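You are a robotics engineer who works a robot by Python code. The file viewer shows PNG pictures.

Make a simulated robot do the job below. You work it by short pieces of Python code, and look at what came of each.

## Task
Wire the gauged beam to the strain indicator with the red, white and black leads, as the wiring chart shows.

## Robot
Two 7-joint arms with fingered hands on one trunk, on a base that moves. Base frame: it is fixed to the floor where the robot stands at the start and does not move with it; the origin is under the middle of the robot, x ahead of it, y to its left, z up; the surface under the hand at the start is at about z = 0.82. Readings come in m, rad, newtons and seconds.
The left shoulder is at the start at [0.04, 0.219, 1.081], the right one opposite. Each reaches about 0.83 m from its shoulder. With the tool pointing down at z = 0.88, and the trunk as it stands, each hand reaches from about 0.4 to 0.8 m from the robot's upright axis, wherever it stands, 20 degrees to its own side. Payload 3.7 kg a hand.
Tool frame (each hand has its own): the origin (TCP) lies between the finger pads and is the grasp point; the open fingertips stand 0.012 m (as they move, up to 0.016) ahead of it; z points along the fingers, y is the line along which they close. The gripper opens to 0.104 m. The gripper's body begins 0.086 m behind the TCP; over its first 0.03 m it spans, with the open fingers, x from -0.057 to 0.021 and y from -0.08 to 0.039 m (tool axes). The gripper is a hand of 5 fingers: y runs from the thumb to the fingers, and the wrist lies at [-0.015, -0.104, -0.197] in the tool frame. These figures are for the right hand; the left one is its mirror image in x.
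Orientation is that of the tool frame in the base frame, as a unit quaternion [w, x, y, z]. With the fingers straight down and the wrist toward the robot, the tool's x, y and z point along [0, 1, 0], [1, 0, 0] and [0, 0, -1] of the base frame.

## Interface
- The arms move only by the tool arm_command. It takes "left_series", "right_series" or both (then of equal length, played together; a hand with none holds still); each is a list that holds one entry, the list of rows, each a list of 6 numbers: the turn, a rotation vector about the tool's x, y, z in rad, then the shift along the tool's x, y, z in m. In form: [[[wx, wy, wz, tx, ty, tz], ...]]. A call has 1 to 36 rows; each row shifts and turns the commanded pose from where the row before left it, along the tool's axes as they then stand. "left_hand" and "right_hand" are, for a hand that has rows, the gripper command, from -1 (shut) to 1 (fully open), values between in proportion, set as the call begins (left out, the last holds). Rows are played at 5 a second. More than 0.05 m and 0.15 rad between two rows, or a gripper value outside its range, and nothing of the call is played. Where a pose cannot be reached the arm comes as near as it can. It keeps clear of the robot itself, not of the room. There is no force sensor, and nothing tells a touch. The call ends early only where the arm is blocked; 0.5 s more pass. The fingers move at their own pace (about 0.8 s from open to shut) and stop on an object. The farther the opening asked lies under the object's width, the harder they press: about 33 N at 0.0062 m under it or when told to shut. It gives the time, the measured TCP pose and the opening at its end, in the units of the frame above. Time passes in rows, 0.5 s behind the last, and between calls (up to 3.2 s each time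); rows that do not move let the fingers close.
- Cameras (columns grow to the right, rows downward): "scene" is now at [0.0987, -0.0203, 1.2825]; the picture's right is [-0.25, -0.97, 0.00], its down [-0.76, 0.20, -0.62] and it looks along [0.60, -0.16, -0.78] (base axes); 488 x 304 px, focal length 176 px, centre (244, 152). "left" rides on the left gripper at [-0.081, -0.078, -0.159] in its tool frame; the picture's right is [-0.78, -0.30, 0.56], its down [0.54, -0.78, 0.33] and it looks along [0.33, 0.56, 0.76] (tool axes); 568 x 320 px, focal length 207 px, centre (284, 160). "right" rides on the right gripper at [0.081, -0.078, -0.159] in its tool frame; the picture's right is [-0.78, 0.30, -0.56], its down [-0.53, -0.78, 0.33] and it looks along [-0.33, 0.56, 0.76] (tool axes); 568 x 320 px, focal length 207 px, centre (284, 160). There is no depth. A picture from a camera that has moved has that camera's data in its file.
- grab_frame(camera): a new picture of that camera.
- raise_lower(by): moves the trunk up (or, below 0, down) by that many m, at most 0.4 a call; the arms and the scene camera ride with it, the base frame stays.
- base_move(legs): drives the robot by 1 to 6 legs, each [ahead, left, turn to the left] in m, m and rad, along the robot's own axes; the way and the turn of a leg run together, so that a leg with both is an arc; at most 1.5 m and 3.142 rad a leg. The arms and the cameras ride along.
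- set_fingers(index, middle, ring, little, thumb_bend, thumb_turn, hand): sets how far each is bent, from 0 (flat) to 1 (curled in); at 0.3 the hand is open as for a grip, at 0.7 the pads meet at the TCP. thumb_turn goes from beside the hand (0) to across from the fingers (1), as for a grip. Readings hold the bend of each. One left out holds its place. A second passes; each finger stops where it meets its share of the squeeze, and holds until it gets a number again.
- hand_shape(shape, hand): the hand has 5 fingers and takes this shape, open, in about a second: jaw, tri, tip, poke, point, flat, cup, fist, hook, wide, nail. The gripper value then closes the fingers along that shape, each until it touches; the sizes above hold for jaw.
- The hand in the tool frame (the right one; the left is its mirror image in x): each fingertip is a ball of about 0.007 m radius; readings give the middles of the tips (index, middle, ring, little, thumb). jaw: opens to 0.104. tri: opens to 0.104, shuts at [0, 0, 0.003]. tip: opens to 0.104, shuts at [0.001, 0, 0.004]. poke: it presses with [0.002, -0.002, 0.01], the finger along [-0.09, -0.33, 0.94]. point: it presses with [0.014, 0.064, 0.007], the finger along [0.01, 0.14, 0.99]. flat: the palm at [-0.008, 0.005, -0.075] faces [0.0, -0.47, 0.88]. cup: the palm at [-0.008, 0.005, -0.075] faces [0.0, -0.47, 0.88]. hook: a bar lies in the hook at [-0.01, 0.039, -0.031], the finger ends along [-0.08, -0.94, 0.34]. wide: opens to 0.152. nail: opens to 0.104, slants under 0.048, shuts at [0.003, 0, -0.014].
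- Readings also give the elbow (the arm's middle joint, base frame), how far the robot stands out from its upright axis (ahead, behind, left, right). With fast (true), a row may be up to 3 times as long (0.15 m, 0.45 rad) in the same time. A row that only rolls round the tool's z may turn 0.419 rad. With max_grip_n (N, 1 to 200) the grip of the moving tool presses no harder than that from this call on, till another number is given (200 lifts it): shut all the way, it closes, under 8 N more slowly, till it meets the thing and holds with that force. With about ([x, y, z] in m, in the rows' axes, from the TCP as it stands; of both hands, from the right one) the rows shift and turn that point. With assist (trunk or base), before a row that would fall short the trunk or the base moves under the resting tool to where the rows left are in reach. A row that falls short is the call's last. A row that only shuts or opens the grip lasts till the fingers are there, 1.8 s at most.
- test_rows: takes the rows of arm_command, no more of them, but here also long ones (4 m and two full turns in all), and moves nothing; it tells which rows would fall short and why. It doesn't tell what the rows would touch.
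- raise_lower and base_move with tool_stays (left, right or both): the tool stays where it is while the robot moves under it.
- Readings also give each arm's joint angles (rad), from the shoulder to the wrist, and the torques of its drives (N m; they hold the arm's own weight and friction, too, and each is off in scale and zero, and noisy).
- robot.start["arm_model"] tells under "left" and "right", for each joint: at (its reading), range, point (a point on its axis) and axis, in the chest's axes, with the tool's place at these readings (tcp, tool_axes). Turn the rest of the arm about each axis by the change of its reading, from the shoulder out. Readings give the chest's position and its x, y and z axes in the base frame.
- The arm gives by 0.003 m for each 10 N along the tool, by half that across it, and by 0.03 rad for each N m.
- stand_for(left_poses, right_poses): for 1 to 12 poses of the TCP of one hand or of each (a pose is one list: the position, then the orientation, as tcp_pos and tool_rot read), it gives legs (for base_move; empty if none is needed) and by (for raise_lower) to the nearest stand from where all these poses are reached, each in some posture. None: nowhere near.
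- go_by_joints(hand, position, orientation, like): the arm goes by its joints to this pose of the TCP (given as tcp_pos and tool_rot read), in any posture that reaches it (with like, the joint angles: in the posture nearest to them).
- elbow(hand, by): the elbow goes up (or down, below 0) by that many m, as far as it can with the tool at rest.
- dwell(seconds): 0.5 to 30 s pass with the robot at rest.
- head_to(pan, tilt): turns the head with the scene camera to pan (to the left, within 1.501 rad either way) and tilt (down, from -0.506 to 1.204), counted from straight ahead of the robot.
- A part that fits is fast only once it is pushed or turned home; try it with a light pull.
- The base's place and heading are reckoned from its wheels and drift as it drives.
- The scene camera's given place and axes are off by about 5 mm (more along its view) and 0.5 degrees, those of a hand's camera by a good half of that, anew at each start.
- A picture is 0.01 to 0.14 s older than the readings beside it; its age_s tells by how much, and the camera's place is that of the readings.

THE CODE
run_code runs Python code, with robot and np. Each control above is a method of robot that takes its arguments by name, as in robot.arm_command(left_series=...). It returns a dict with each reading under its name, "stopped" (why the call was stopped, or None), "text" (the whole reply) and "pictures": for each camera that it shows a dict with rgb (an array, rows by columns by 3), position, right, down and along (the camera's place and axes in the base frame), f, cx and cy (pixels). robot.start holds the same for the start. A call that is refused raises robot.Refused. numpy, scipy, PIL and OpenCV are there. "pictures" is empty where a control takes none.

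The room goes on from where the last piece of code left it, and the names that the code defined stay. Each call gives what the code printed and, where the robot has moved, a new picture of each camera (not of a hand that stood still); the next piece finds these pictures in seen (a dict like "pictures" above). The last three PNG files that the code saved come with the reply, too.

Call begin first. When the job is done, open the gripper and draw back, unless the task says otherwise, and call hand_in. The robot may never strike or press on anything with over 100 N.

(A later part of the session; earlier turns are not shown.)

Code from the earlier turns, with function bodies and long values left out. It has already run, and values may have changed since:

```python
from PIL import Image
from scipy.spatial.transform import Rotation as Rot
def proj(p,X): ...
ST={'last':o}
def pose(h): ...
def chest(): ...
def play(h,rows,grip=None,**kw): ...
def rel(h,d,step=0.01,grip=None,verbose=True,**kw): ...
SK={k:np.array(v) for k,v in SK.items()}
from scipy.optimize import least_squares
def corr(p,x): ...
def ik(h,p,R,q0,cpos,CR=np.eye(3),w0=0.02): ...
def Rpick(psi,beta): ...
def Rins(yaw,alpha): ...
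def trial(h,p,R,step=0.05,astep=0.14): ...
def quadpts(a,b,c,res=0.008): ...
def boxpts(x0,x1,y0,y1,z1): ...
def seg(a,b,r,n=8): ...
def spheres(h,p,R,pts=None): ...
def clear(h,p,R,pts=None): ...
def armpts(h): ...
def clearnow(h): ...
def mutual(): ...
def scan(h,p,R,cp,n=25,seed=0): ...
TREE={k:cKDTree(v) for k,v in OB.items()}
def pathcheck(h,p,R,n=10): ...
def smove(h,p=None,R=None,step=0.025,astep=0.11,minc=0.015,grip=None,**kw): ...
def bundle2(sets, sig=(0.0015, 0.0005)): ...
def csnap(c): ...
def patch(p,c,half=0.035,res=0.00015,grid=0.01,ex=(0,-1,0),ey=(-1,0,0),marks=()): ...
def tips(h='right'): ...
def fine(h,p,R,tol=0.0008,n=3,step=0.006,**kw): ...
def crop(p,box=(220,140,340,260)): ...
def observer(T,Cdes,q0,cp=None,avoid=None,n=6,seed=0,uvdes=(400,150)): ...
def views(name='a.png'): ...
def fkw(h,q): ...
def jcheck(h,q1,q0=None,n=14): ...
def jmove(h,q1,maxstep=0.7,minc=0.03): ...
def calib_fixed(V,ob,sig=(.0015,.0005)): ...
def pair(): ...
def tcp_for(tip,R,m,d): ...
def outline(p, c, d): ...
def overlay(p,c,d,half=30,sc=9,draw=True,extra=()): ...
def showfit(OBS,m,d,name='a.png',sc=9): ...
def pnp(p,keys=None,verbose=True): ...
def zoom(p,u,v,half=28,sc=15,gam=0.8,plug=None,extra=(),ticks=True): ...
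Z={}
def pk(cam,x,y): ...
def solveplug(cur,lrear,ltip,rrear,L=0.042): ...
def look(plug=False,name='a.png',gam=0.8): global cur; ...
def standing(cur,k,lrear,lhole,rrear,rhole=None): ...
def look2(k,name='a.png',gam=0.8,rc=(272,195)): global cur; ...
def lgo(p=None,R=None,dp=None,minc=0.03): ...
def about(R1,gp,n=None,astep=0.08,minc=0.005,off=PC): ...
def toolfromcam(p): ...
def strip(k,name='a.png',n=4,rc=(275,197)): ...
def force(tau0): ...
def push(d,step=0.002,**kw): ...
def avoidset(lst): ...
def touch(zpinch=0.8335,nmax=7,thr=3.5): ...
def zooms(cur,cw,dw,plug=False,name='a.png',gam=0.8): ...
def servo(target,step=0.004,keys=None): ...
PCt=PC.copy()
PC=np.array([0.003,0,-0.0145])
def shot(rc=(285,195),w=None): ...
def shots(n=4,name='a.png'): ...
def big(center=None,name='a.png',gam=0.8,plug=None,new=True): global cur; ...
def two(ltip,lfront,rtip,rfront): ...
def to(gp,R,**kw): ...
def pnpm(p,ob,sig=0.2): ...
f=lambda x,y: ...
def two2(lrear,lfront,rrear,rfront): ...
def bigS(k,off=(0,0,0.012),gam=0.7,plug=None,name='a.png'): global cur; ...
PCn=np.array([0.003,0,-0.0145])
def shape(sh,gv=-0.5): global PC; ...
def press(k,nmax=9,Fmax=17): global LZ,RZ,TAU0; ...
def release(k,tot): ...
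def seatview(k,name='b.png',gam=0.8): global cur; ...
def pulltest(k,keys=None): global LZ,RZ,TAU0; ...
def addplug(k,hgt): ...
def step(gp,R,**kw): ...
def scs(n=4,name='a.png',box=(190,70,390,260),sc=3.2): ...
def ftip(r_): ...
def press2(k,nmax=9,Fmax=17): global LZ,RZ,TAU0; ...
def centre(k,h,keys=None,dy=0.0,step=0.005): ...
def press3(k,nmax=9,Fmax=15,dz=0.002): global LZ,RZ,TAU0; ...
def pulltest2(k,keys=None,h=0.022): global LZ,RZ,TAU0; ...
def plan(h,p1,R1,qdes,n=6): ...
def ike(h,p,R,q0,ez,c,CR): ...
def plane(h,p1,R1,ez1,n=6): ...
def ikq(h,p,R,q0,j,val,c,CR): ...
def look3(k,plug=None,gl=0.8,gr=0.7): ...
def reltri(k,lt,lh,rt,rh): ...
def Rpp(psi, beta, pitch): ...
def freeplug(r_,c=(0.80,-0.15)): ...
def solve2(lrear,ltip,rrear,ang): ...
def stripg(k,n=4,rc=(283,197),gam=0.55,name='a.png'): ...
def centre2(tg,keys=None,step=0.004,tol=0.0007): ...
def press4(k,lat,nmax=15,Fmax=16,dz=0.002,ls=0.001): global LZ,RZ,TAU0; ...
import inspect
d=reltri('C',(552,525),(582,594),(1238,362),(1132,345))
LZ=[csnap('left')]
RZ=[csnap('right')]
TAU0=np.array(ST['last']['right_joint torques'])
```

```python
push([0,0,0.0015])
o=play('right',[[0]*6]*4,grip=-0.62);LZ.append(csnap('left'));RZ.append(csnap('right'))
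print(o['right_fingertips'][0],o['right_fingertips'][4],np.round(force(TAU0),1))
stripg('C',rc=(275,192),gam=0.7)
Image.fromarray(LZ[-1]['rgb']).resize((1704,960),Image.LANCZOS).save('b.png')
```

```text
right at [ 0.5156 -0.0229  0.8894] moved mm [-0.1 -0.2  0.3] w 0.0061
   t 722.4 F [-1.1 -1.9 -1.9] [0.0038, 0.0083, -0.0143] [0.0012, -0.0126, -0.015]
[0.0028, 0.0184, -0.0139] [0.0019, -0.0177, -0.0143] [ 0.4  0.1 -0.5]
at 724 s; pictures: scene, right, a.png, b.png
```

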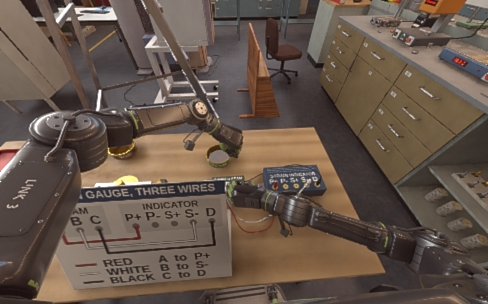

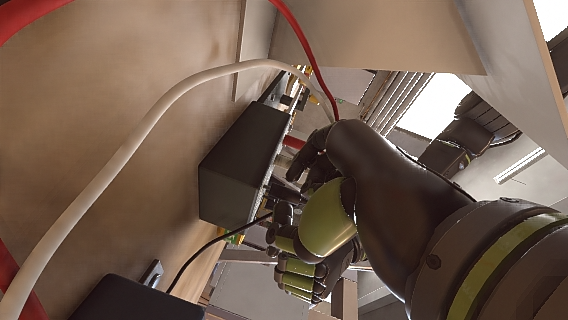

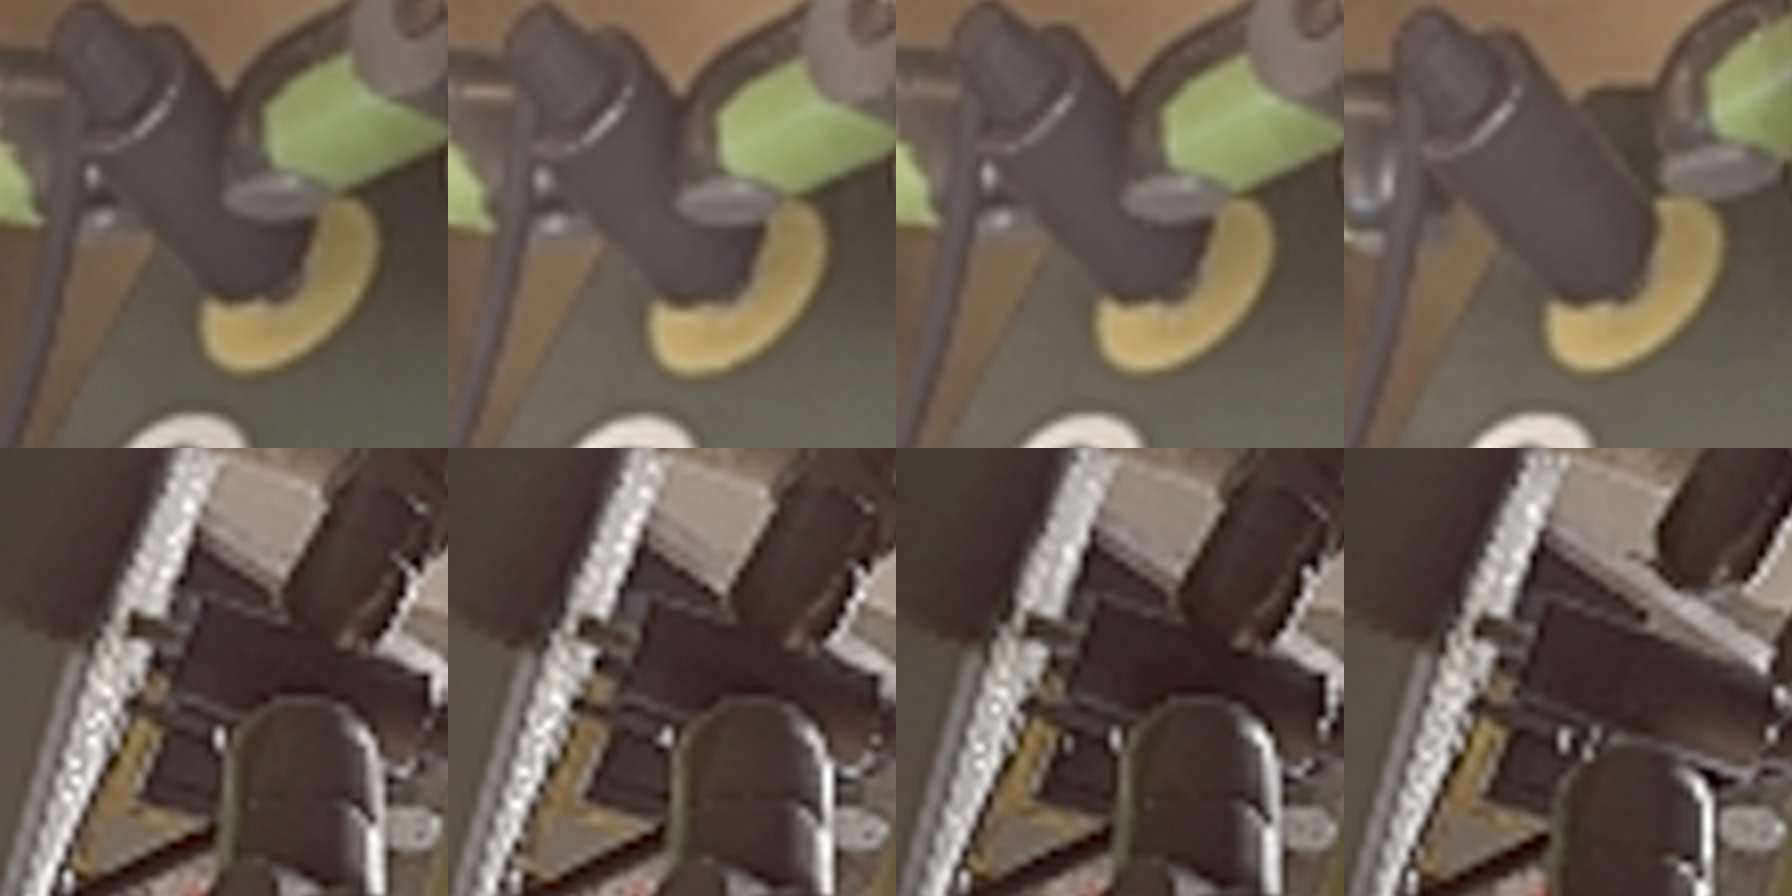

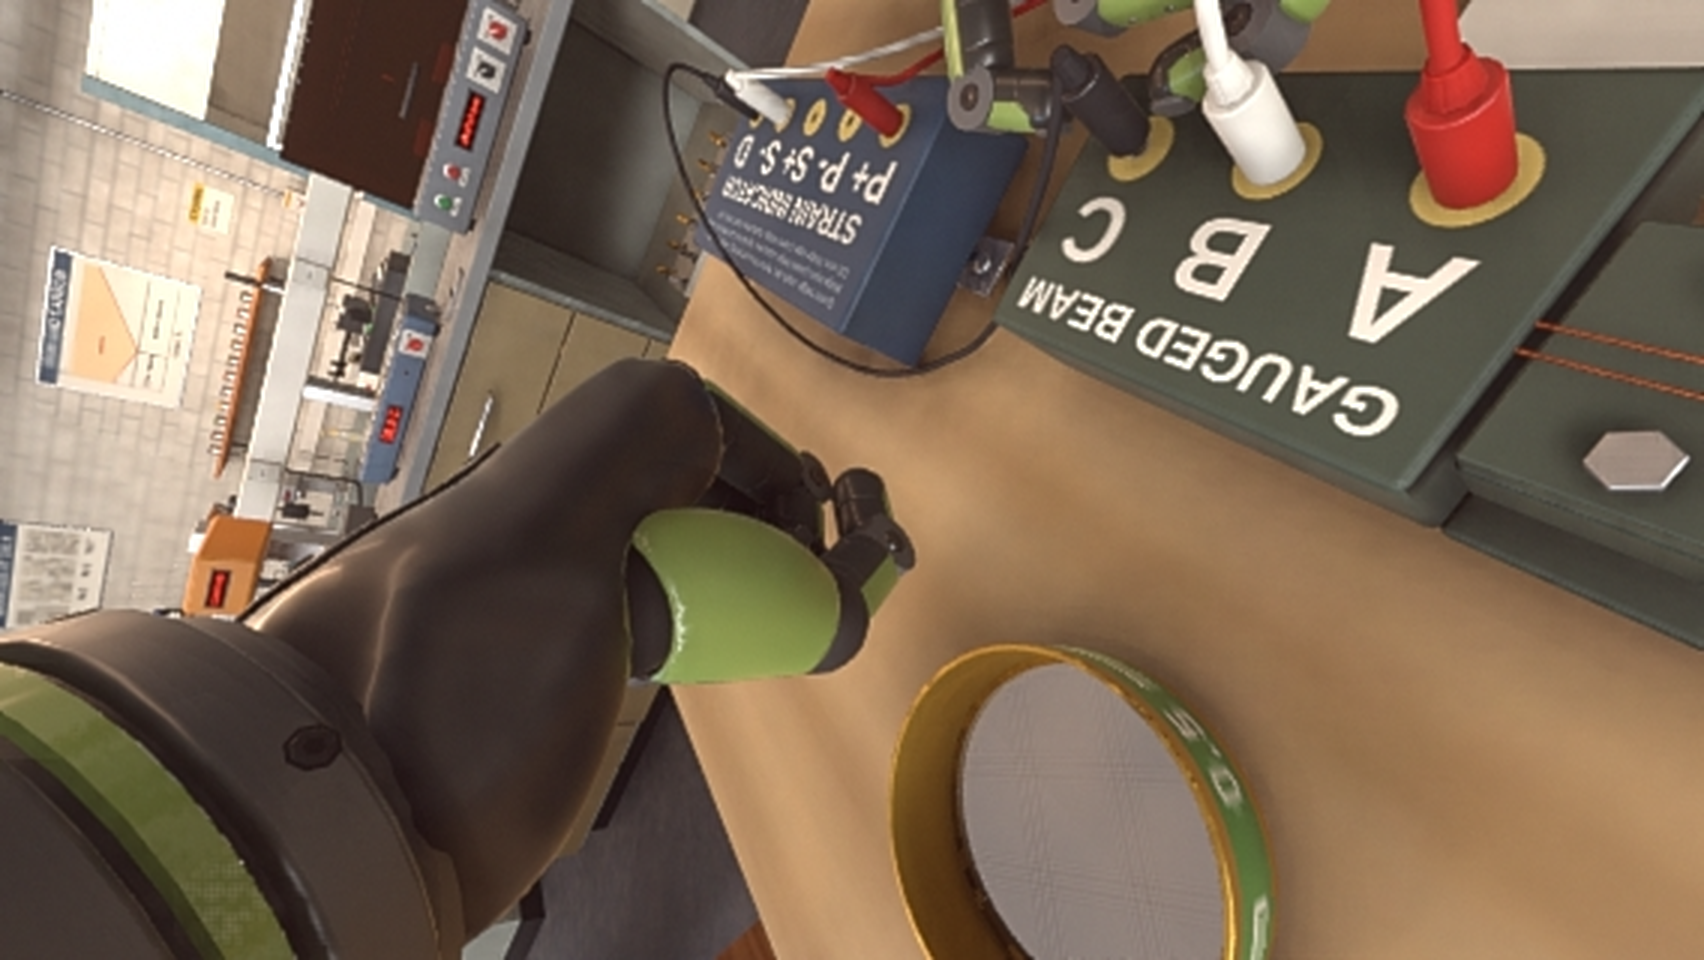

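```python
o=play('right',[[0]*6]*2,grip=-0.55)
p,R=pose('right');hz=R[:,2].copy();hz[2]=0;hz/=np.linalg.norm(hz)
rel('right',-hz*0.012+[0,0,0.002],step=0.003)
LZ.append(csnap('left'));RZ.append(csnap('right'))
rel('right',-hz*0.012+[0,0,0.006],step=0.003)
LZ.append(csnap('left'));RZ.append(csnap('right'))
Image.fromarray(LZ[-1]['rgb'][:160,250:]).resize((318*5,800),Image.LANCZOS).save('b.png')
```

```text
right at [ 0.5027 -0.0259  0.8896] moved mm [-13.   -2.8   0.6] w 0.0237
right at [ 0.4898 -0.0287  0.8959] moved mm [-12.9  -2.8   6.3] w 0.0237
at 727 s; pictures: scene, right, b.png
```

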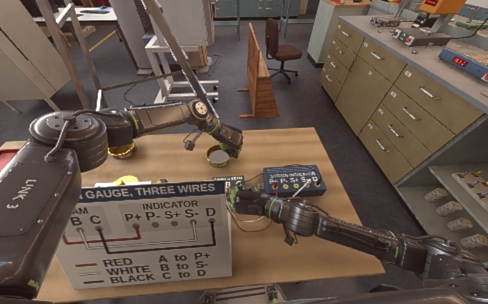

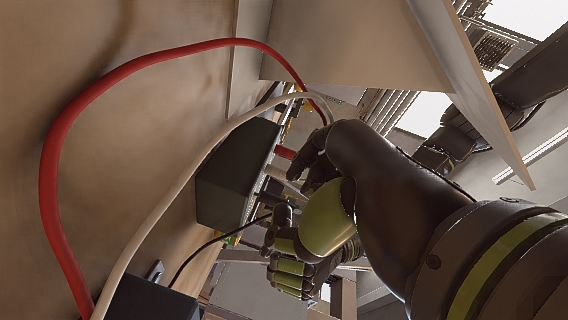

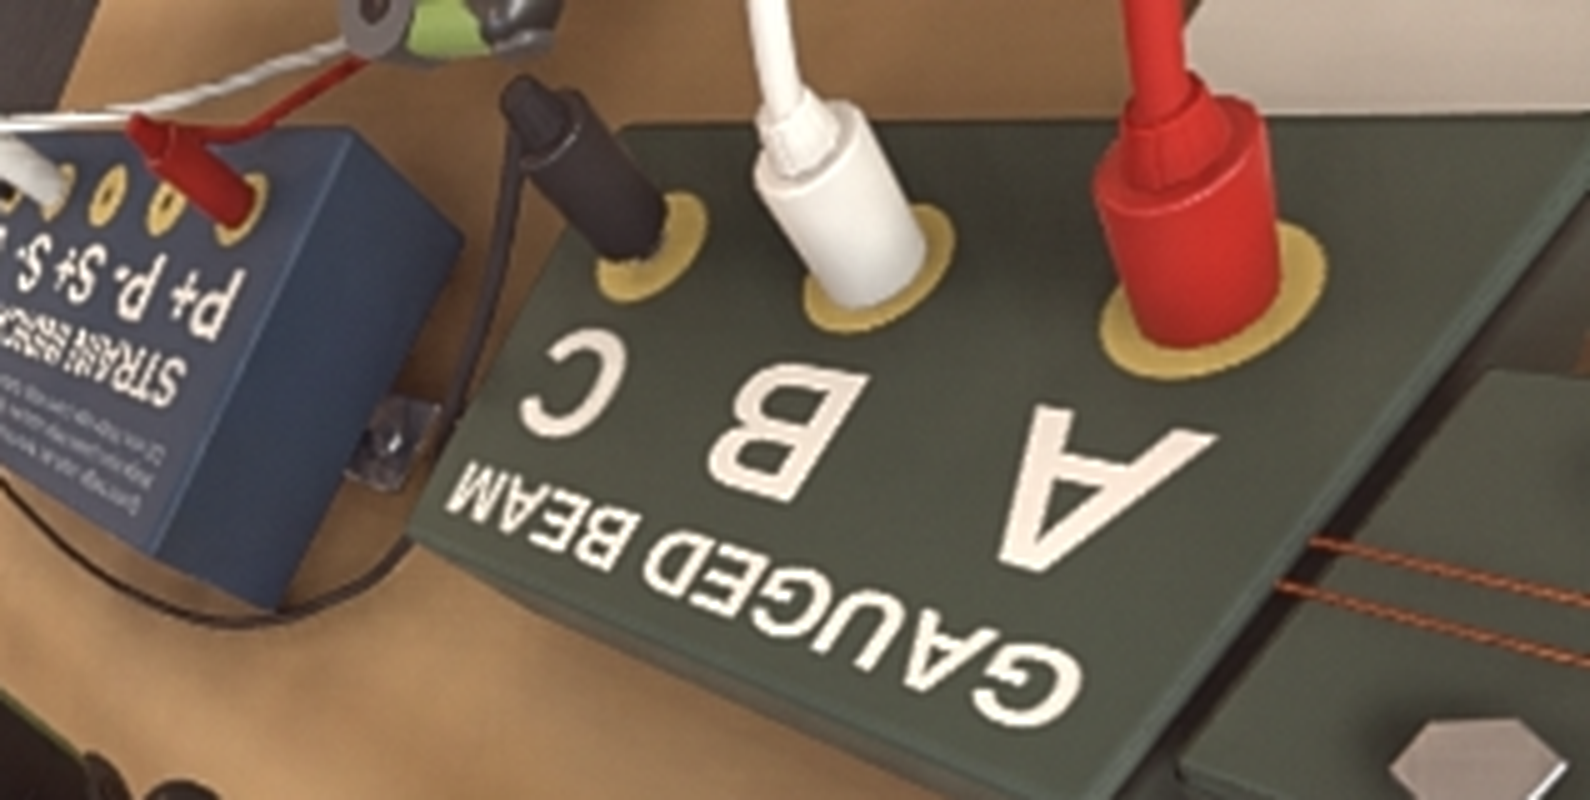

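```python
addplug('C',0.048)
print(list(TREE.keys()),PC,PCt,PCn)
print(clearnow('right'))
p,R=pose('right');print(p+R@PC, ST['last']['right_joint angles'])
c,CR=chest();q0=np.array(ST['last']['right_joint angles'])
for yaw in [30,45,60,70,80,90]:
    R=Rins(yaw,0);pt=SK['C']+[0,0,0.043]-R@PCt
    q,e,pts,mg=ik('right',pt,R,q0,c,CR)
    oh='left';b,rb=spheres(oh,*pose(oh),armpts(oh));a,ra=spheres('right',pt,R,pts);D=np.linalg.norm(a[:,None]-b[None],axis=2)-ra[:,None]-rb[None]
    print(yaw,np.round(q,2),e,mg,{k:v for k,v in clear('right',pt,R,pts).items() if v[0]<0.06},round(D.min(),3))
```

```text
['chart', 'beam', 'ind', 'sieve', 'stuff', 'plugA', 'plugP+', 'plugB', 'plugS-', 'plugD', 'plugC'] [ 0.003   0.     -0.0145] [0.0005 0.     0.0035] [ 0.003   0.     -0.0145]
{'chart': (0.063, 5), 'beam': (0.043, 8), 'ind': (0.053, 8), 'sieve': (0.174, 7), 'stuff': (0.296, 7), 'plugA': (0.056, 7), 'plugP+': (0.071, 8), 'plugB': (0.034, 7), 'plugS-': (0.141, 3), 'plugD': (0.157, 23), 'plugC': (0.027, 7), 'table': (0.043, 0)}
[ 0.4757 -0.0318  0.899 ] [0.278, 0.784, -1.042, 2.229, 0.047, -0.468, -0.705]
30 [ 0.36  0.16 -0.6   2.17  0.26 -1.72  0.25] 0.0004794565055162118 0.2899400557318721 {'chart': (-0.003, 0), 'plugB': (0.045, 7), 'plugC': (0.028, 7), 'table': (0.046, 16)} 0.064
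45 [ 0.52  0.38 -0.72  2.13  0.61 -1.55  0.22] 0.0004694697546482604 0.3856033304601816 {'chart': (0.023, 0), 'plugB': (0.041, 7), 'plugC': (0.028, 7)} 0.058
60 [ 0.66  0.5  -0.82  2.06  0.88 -1.39  0.04] 0.0004381182076577232 0.45723957847548213 {'chart': (0.051, 0), 'plugA': (0.054, 7), 'plugB': (0.038, 7), 'plugC': (0.029, 7)} 0.053
70 [ 0.72  0.53 -0.86  2.    1.04 -1.34 -0.14] 0.00043709035097820126 0.518139611932618 {'plugA': (0.05, 7), 'plugB': (0.036, 7), 'plugC': (0.028, 7)} 0.05
80 [ 0.76  0.52 -0.88  1.93  1.18 -1.34 -0.34] 0.00046531635438389713 0.5870376196057456 {'plugA': (0.047, 7), 'plugB': (0.034, 7), 'plugC': (0.028, 7)} 0.05
90 [ 0.79  0.5  -0.88  1.85  1.3  -1.39 -0.55] 0.0005108329612293449 0.6209637661171497 {'plugA': (0.044, 7), 'plugB': (0.032, 7), 'plugC': (0.028, 7)} 0.05
at 727 s; pictures: none, as the robot has not moved
```

```python
p,R=pose('right')
ok=to([0.470,-0.045,0.945],R,minc=0.015,step=0.01)
print(ok)
if ok:
    Rm=R@Rot.from_rotvec(Rot.from_matrix(R.T@Rins(65,0)).as_rotvec()*0.5).as_matrix()
    ok=to([0.485,-0.06,0.97],Rm)
    print(ok)
if ok:
    shape('tip',-0.55)
    ok=to([0.503,-0.045,0.965],Rins(65,0));print(ok)
print(pose('right'),ST['last']['right_joint angles'],chest()[0],clearnow('left'))
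```

```text
right at [ 0.4848 -0.0439  0.9421] err mm [ 0.7 -2.   0.2] ang 0.0028 w 0.0237 q [0.349, 0.873, -1.023, 2.367, 0.14, -0.553, -0.681]
True
right at [ 0.4975 -0.0576  0.9586] err mm [ 2.   2.6 -0.9] ang 0.0064 w 0.0237 q [0.621, 0.763, -0.908, 2.365, 0.686, -1.082, -0.337]
True
right at [ 0.5011 -0.0465  0.9693] err mm [-2.4 -1.3  0.8] ang 0.0029 w 0.0256 q [0.813, 0.572, -0.819, 2.089, 1.1, -1.428, 0.014]
True
(array([ 0.5011, -0.0465,  0.9693]), array([[-0.9066,  0.422 , -0.0024],
       [ 0.422 ,  0.9066, -0.0015],
       [ 0.0015, -0.0024, -1.    ]])) [0.813, 0.572, -0.819, 2.089, 1.1, -1.428, 0.014] [ 0.1008 -0.0001  1.2142] {'chart': (0.043, 15), 'beam': (0.084, 7), 'ind': (0.101, 7), 'sieve': (0.063, 8), 'stuff': (0.206, 0), 'plugA': (0.118, 0), 'plugP+': (0.162, 7), 'plugB': (0.118, 5), 'plugS-': (0.248, 7), 'plugD': (0.28, 7), 'plugC': (0.116, 5), 'table': (0.1, 7)}
at 735 s; pictures: scene, right
```

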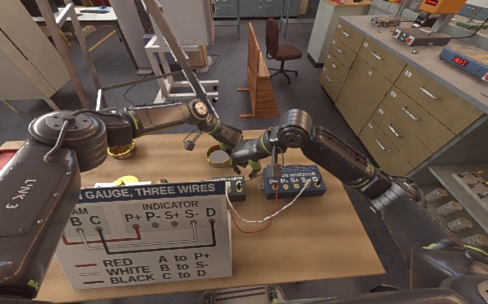

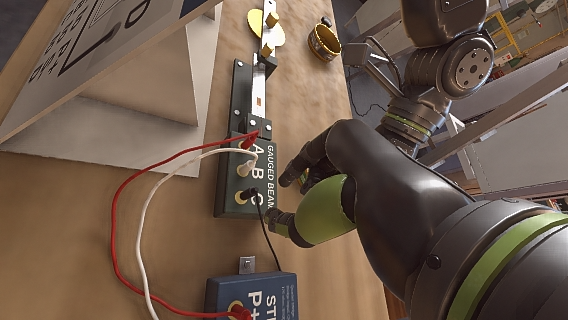

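```python
ok=to(SK['C']+[0.001,0.002,0.068],Rins(65,0),step=0.008)
cur=pair()
cur['l']=pnp(cur['l']);cur['r']=pnp(cur['r'])
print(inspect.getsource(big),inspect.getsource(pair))
a,Z['l']=zoom(cur['l'],*proj(cur['l'],SK['C']+[0,0,0.024]),half=37,sc=12,gam=0.6,extra=SK.values())
b,Z['r']=zoom(cur['r'],*proj(cur['r'],SK['C']+[0,0.008,0.018]),half=37,sc=12,gam=0.6,extra=SK.values())
print(a.shape,Z)
Image.fromarray(np.hstack([np.pad(a,((0,0),(0,900-a.shape[1]),(0,0))),b])).save('a.png')
```

```text
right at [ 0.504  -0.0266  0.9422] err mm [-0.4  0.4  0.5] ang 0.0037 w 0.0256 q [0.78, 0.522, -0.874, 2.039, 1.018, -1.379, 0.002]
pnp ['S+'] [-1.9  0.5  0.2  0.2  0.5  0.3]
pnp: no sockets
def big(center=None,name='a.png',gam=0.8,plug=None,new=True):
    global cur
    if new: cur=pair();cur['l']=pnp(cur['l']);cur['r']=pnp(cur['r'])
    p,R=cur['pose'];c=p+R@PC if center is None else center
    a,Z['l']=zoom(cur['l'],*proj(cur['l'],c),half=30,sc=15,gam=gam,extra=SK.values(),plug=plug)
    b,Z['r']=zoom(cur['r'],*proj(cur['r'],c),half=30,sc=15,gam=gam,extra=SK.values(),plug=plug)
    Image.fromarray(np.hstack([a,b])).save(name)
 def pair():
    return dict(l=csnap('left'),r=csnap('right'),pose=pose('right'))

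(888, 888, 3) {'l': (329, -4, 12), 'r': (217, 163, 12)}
at 737 s; pictures: scene, right, a.png
```

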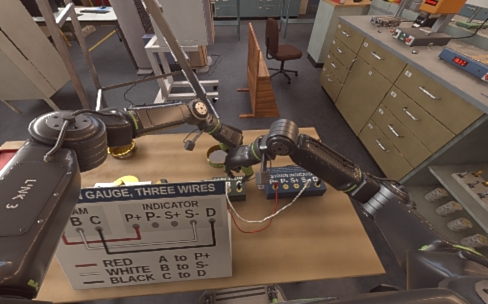

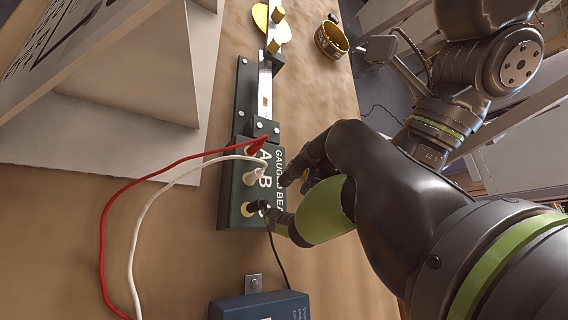

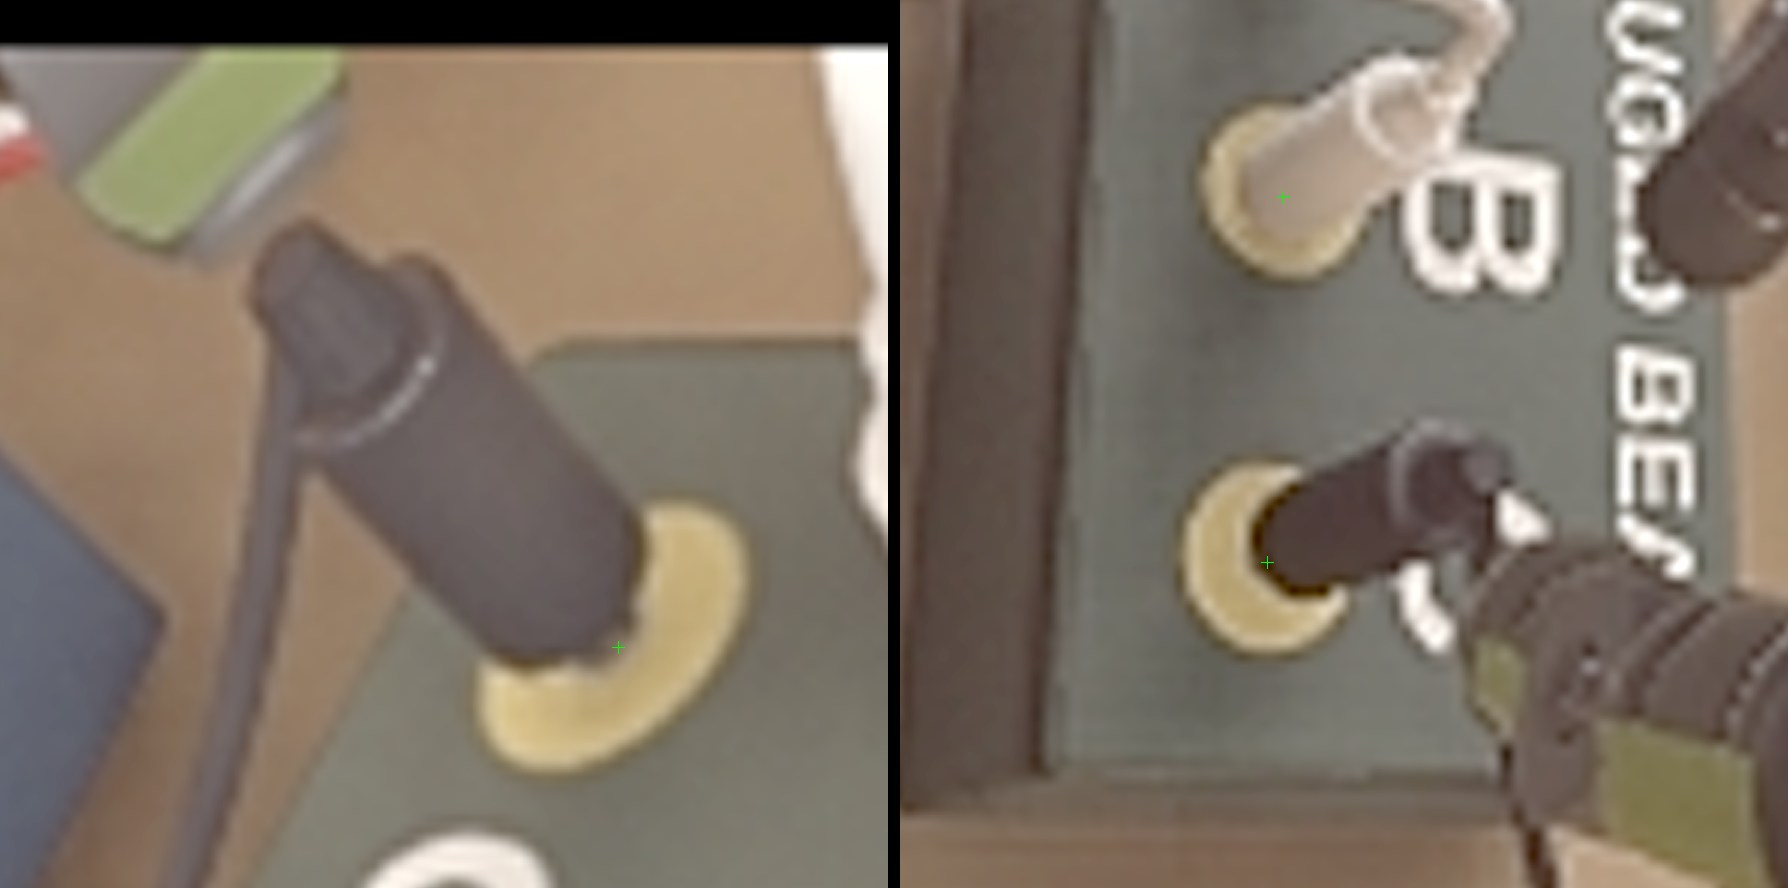

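```python
from scipy.ndimage import map_coordinates
def det2(p,c,verbose=False):
    img=p['rgb'].astype(float);Y=(img[...,0]+img[...,1])/2-img[...,2];L=img.mean(2)
    rs=np.arange(0.004,0.0135,0.0001);pts=[]
    c=np.array(c,float)
    for a in np.radians(np.arange(0,360,6)):
        P=c+np.outer(rs,[np.cos(a),np.sin(a),0]);uv=np.array([proj(p,x) for x in P])
        if uv.min()<1 or uv[:,0].max()>img.shape[1]-2 or uv[:,1].max()>img.shape[0]-2: continue
        y=map_coordinates(Y,[uv[:,1]-0.5,uv[:,0]-0.5],order=1);l=map_coordinates(L,[uv[:,1]-0.5,uv[:,0]-0.5],order=1)
        rg=map_coordinates(img[...,0]-img[...,1],[uv[:,1]-0.5,uv[:,0]-0.5],order=1)
        i=y.argmax()
        if y[i]<35 or rg[i]>45 or y[-1]>22 or l[-1]>l[i]*0.75 or abs(rg[-1])>14: continue
        th=(l[i]+l[-1])/2;j=i+np.argmax(l[i:]<th)
        pts.append(P[j][:2])
    pts=np.array(pts)
    if len(pts)<14: return None
    s_=least_squares(lambda x:(np.linalg.norm(pts-x,axis=1)-0.009)*1000,c[:2],loss='soft_l1',f_scale=0.2,x_scale=0.001)
    if verbose: print(len(pts),np.round((s_.x-c[:2])*1000,2),np.round(np.median(abs(s_.fun)),2))
    return np.r_[s_.x,c[2]]
def pnp2(p,keys=('A','B','C'),verbose=True):
    ob=[]
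    for k in keys:
        d=det2(p,SK[k],verbose)
        if d is not None: ob.append((k,proj(p,d)))
    def res(x):
        q=corr(p,x);return np.r_[np.concatenate([(proj(q,SK[k])-uv)/0.2 for k,uv in ob]),x[:3]/0.002,x[3:]/0.0007]
    s_=least_squares(res,np.zeros(6),x_scale=.001)
    if verbose: print('pnp2',[k for k,_ in ob],np.round(s_.x*1000,1))
    return corr(p,s_.x)
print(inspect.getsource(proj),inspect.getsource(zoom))
lr,rr=pk('l',366,350),pk('r',1447,481)
print('manual', proj(cur['l'],SK['C']),pk('l',612.5,636.5),proj(cur['r'],SK['C']),pk('r',1269,560),proj(cur['r'],SK['B']),pk('r',1287,192))
c2=dict(l=pnp2(csnap('left')),r=pnp2(csnap('right')))
print(proj(c2['l'],SK['C']),proj(c2['r'],SK['C']),proj(c2['r'],SK['B']))
Pr,dd=standing(c2,'C',lr,proj(c2['l'],SK['C']),rr)
print((Pr-SK['C'])*1000)
a,b=ftip(c2['r']);print((a-SK['C'])*1000,(b-SK['C'])*1000,((a+b)/2-SK['C'])*1000)
```

```text
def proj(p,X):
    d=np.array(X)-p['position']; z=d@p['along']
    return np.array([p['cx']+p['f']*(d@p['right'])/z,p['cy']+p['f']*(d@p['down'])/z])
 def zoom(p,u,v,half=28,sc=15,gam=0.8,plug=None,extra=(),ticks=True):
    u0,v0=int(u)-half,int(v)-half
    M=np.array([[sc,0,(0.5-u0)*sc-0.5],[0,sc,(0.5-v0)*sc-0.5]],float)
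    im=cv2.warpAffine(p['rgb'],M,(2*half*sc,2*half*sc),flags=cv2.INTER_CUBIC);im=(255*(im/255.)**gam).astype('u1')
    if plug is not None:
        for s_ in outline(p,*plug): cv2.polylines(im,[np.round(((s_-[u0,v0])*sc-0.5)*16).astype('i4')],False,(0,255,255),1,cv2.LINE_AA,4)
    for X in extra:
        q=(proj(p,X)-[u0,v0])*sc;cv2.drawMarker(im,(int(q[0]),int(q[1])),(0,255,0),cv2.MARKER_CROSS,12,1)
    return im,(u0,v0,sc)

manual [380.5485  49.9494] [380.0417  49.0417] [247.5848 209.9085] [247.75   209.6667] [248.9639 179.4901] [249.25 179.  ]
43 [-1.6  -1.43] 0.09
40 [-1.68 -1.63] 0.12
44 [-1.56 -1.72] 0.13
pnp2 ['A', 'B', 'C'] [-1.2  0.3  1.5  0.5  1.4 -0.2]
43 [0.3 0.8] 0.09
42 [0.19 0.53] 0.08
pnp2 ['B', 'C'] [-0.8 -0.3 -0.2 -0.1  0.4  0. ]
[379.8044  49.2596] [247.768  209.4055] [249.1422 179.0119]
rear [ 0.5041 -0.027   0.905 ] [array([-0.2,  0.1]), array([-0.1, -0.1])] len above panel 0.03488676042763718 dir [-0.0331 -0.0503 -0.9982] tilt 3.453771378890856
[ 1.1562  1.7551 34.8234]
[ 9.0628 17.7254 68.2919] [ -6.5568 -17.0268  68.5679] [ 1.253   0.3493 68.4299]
at 737 s; pictures: none, as the robot has not moved
```

```python
def centre3(tg,keys=('A','B','C'),step=0.004,tol=0.0006,n=4):
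    for i in range(n):
        r_=pnp2(csnap('right'),keys,verbose=False);a,b=ftip(r_);e=np.array(tg)-(a+b)/2
        print('err mm',np.round(-e*1000,1))
        if (np.linalg.norm(e[:2])<tol and abs(e[2])<0.001) or i==n-1: break
        rel('right',e,step=step,verbose=False)
centre3(Pr+[0,0,0.0077])
def lookC(name='a.png',gam=0.6):
    global cur
    cur=pair();cur['l']=pnp2(cur['l'],verbose=False);cur['r']=pnp2(cur['r'],verbose=False)
    a,Z['l']=zoom(cur['l'],*proj(cur['l'],SK['C']+[0,0,0.026]),half=45,sc=10,gam=gam,extra=SK.values())
    b,Z['r']=zoom(cur['r'],*proj(cur['r'],SK['C']+[0,0.004,0.022]),half=30,sc=15,gam=gam,extra=SK.values())
    Image.fromarray(np.hstack([a,b])).save(name)
lookC()
```

```text
err mm [ 0.1 -1.4 25.9]
err mm [ 0.3 -0.5 -1.6]
err mm [ 0.7  0.3 -1.2]
err mm [-1.1 -0.2  2.4]
at 740 s; pictures: scene, right, a.png
```

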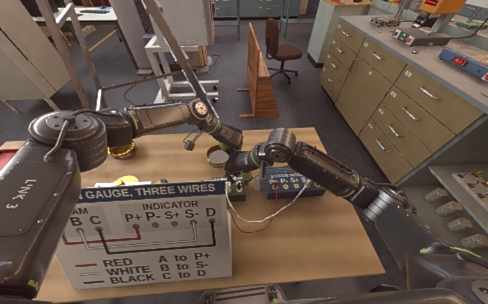

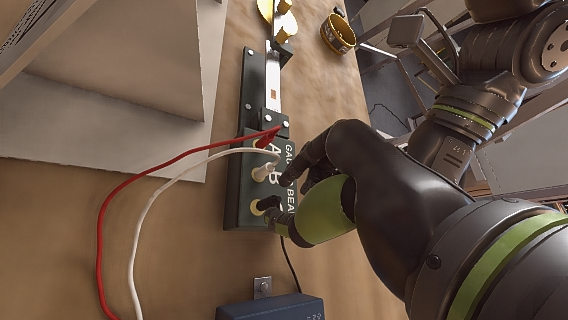

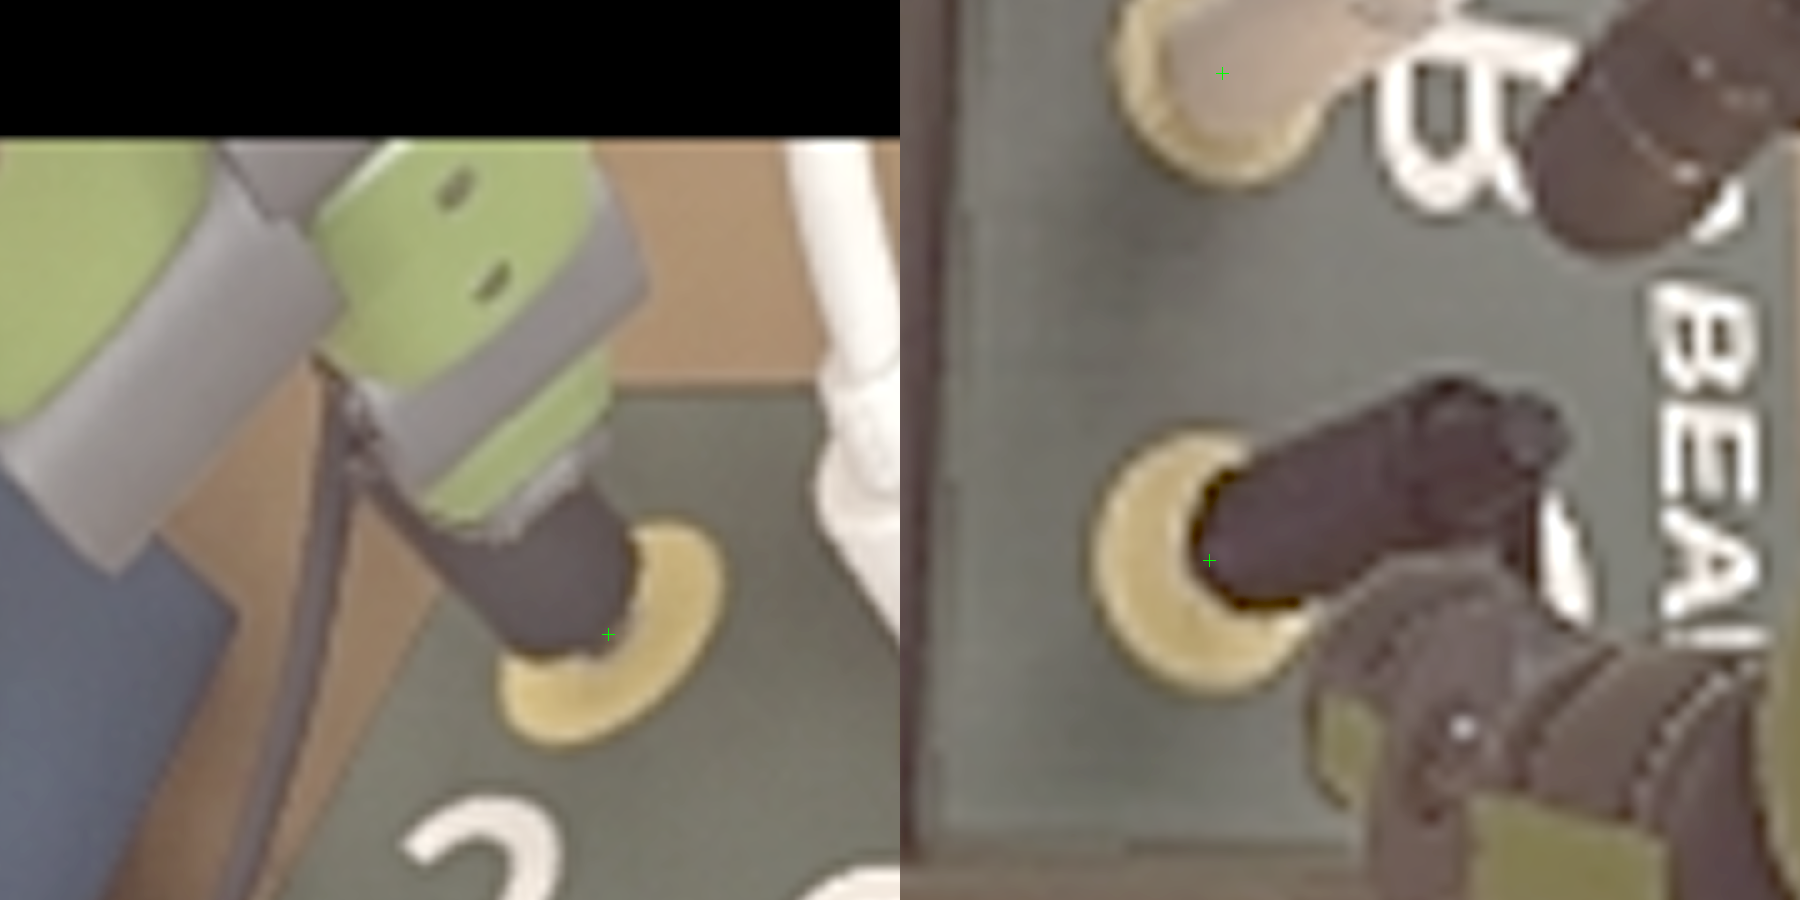

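```python
tgC=Pr+[0,0,0.0077]
def err3(tg):
    r_=pnp2(csnap('right'),verbose=False);a,b=ftip(r_);e=(a+b)/2-np.array(tg);print('err mm',np.round(e*1000,1),pose('right')[0]);return e
e=err3(tgC)
for i in range(3):
    if np.linalg.norm(e[:2])<0.0007 and abs(e[2])<0.001: break
    rel('right',-e*0.6,step=0.001,verbose=False);e=err3(tgC)
```

```text
err mm [-1.1 -0.2  2.4] [ 0.5036 -0.0264  0.9178]
err mm [-0.1  0.4 -0.8] [ 0.5031 -0.0251  0.9153]
at 740 s; pictures: scene
```

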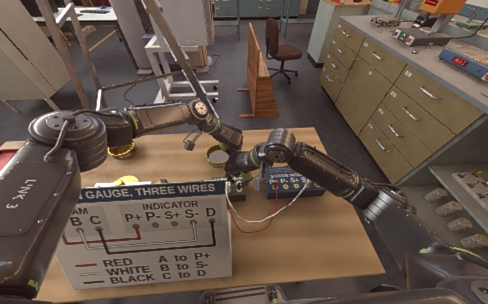

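```python
o=play('right',[[0]*6]*8,grip=-0.885,max_grip_n=9)
print(o['right_fingertips'][0],o['right_fingertips'][4],o['right_grip_width'])
e=err3(tgC);lookC()
```

```text
[0.0012, 0.0085, 0.0045] [-0.0001, -0.01, 0.0032] 0.0037
err mm [-1.1  1.  -0.5] [ 0.5029 -0.0255  0.9157]
at 743 s; pictures: scene, right, a.png
```

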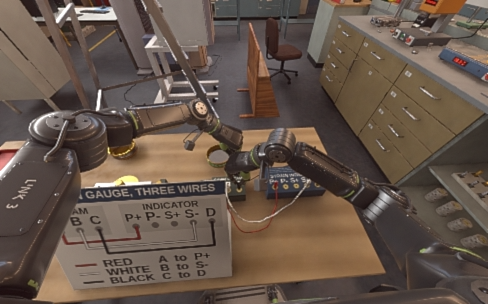

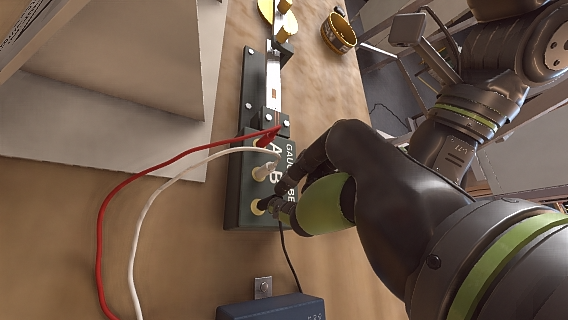

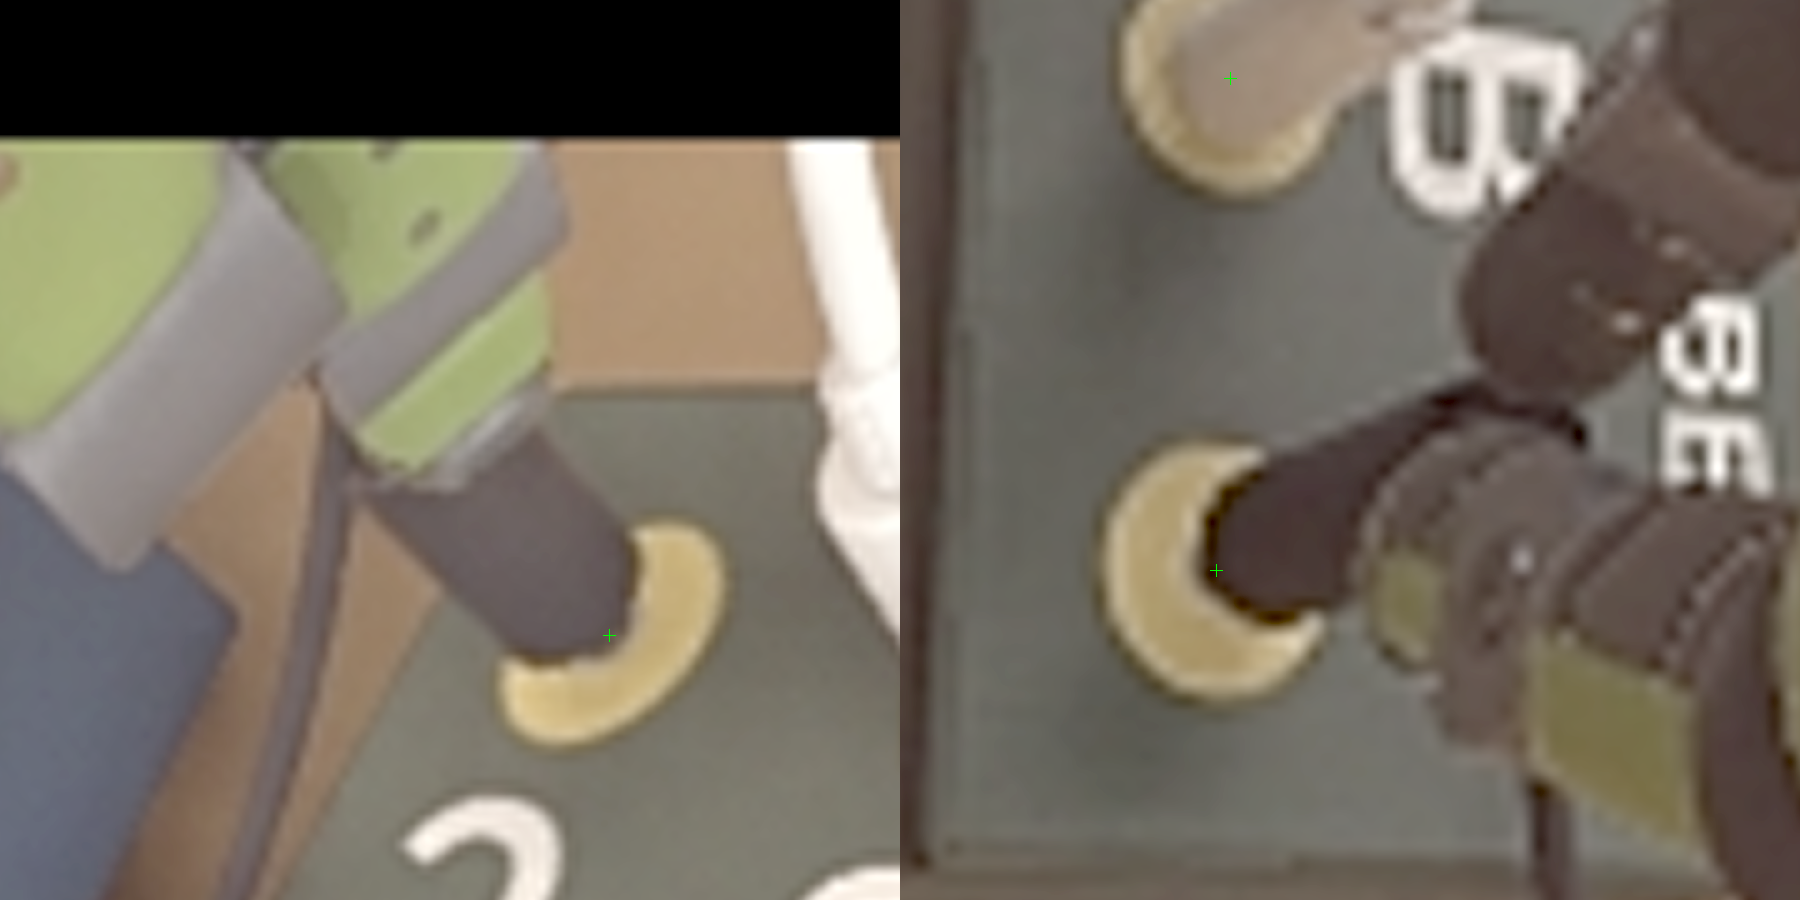

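```python
rel('right',[0.0007,-0.0006,0.0],step=0.001,verbose=False)
o=play('right',[[0]*6]*4,grip=-0.89,max_grip_n=15)
print(o['right_fingertips'][0],o['right_fingertips'][4],o['right_grip_width'])
e=err3(tgC);lookC()
```

```text
[0.0012, 0.0085, 0.0045] [-0.0001, -0.01, 0.0032] 0.0019
err mm [-0.4  0.2  0.1] [ 0.5046 -0.0267  0.9164]
at 745 s; pictures: scene, a.png
```

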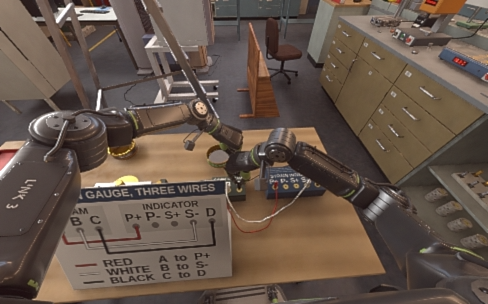

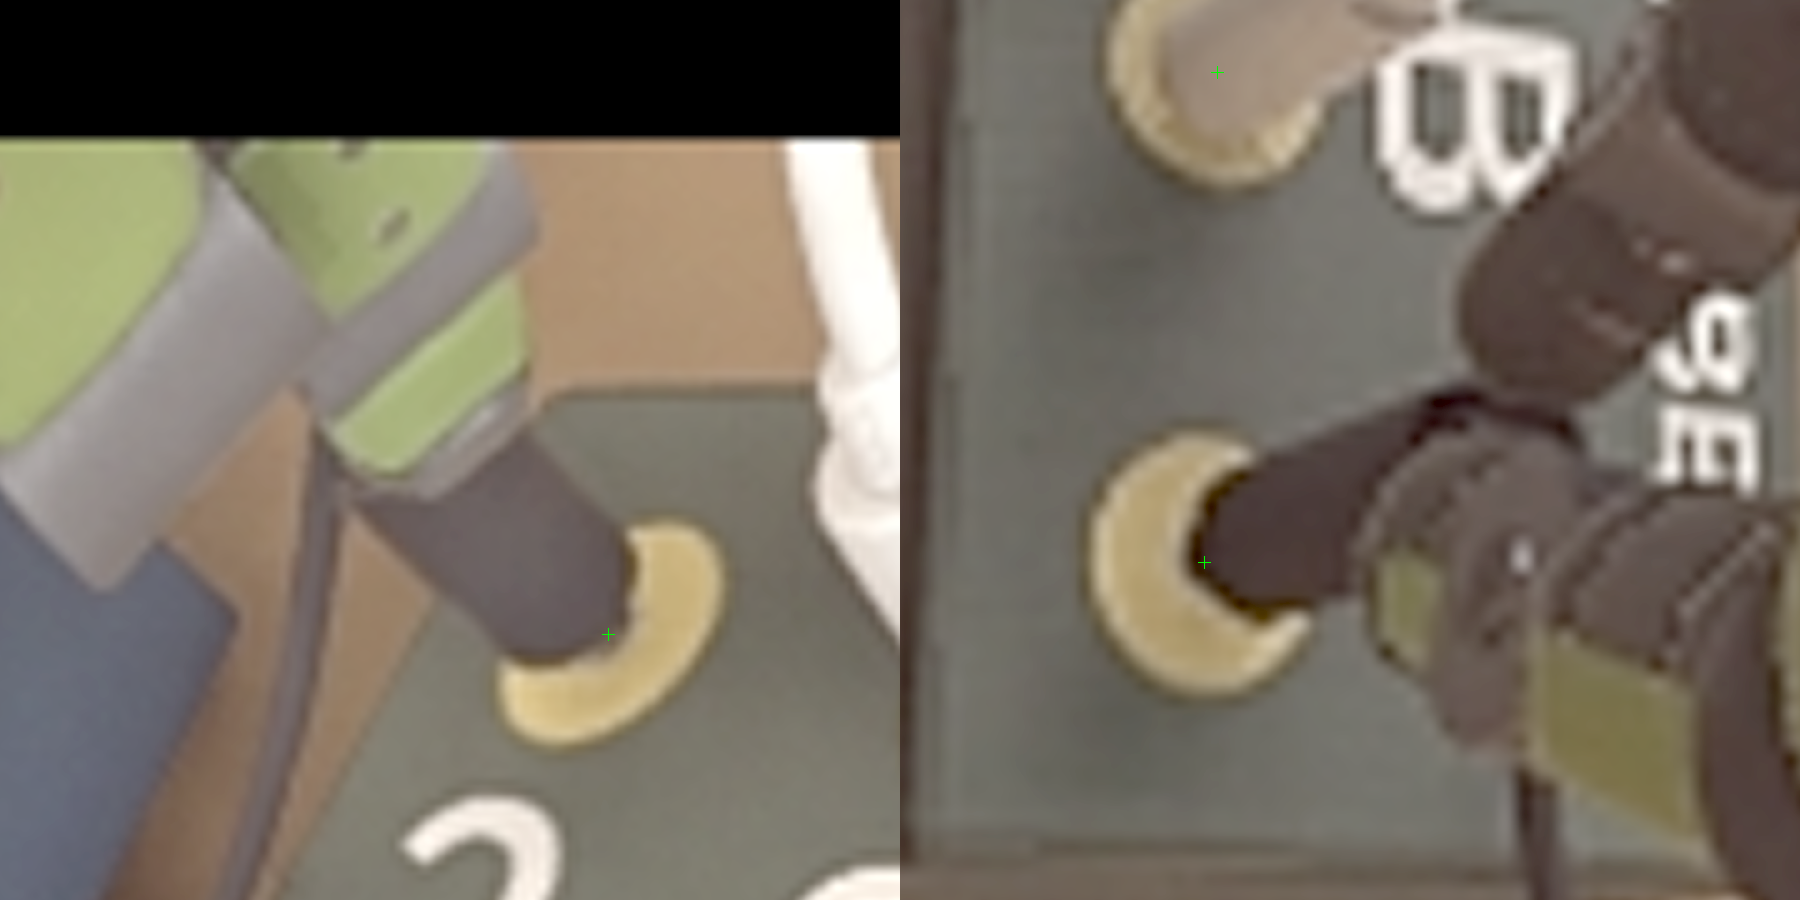

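```python
o=play('right',[[0]*6]*4,grip=-0.62)
print(o['right_fingertips'][0],o['right_fingertips'][4],o['right_grip_width'])
e=err3(tgC);lookC()
a,Z['l']=zoom(cur['l'],*proj(cur['l'],SK['C']+[0,0,0.026]),half=45,sc=10,gam=0.6,plug=(Pr+dd*0.014,dd))
b,Z['r']=zoom(cur['r'],*proj(cur['r'],SK['C']+[0,0.004,0.022]),half=30,sc=15,gam=0.5,plug=(Pr+dd*0.014,dd))
Image.fromarray(np.hstack([a,b])).save('a.png')
```

```text
[-0.0008, 0.0173, 0.0042] [-0.0001, -0.0184, 0.003] 0.0178
err mm [0.7 0.  0.2] [ 0.5047 -0.0267  0.9162]
at 747 s; pictures: scene, right, a.png
```

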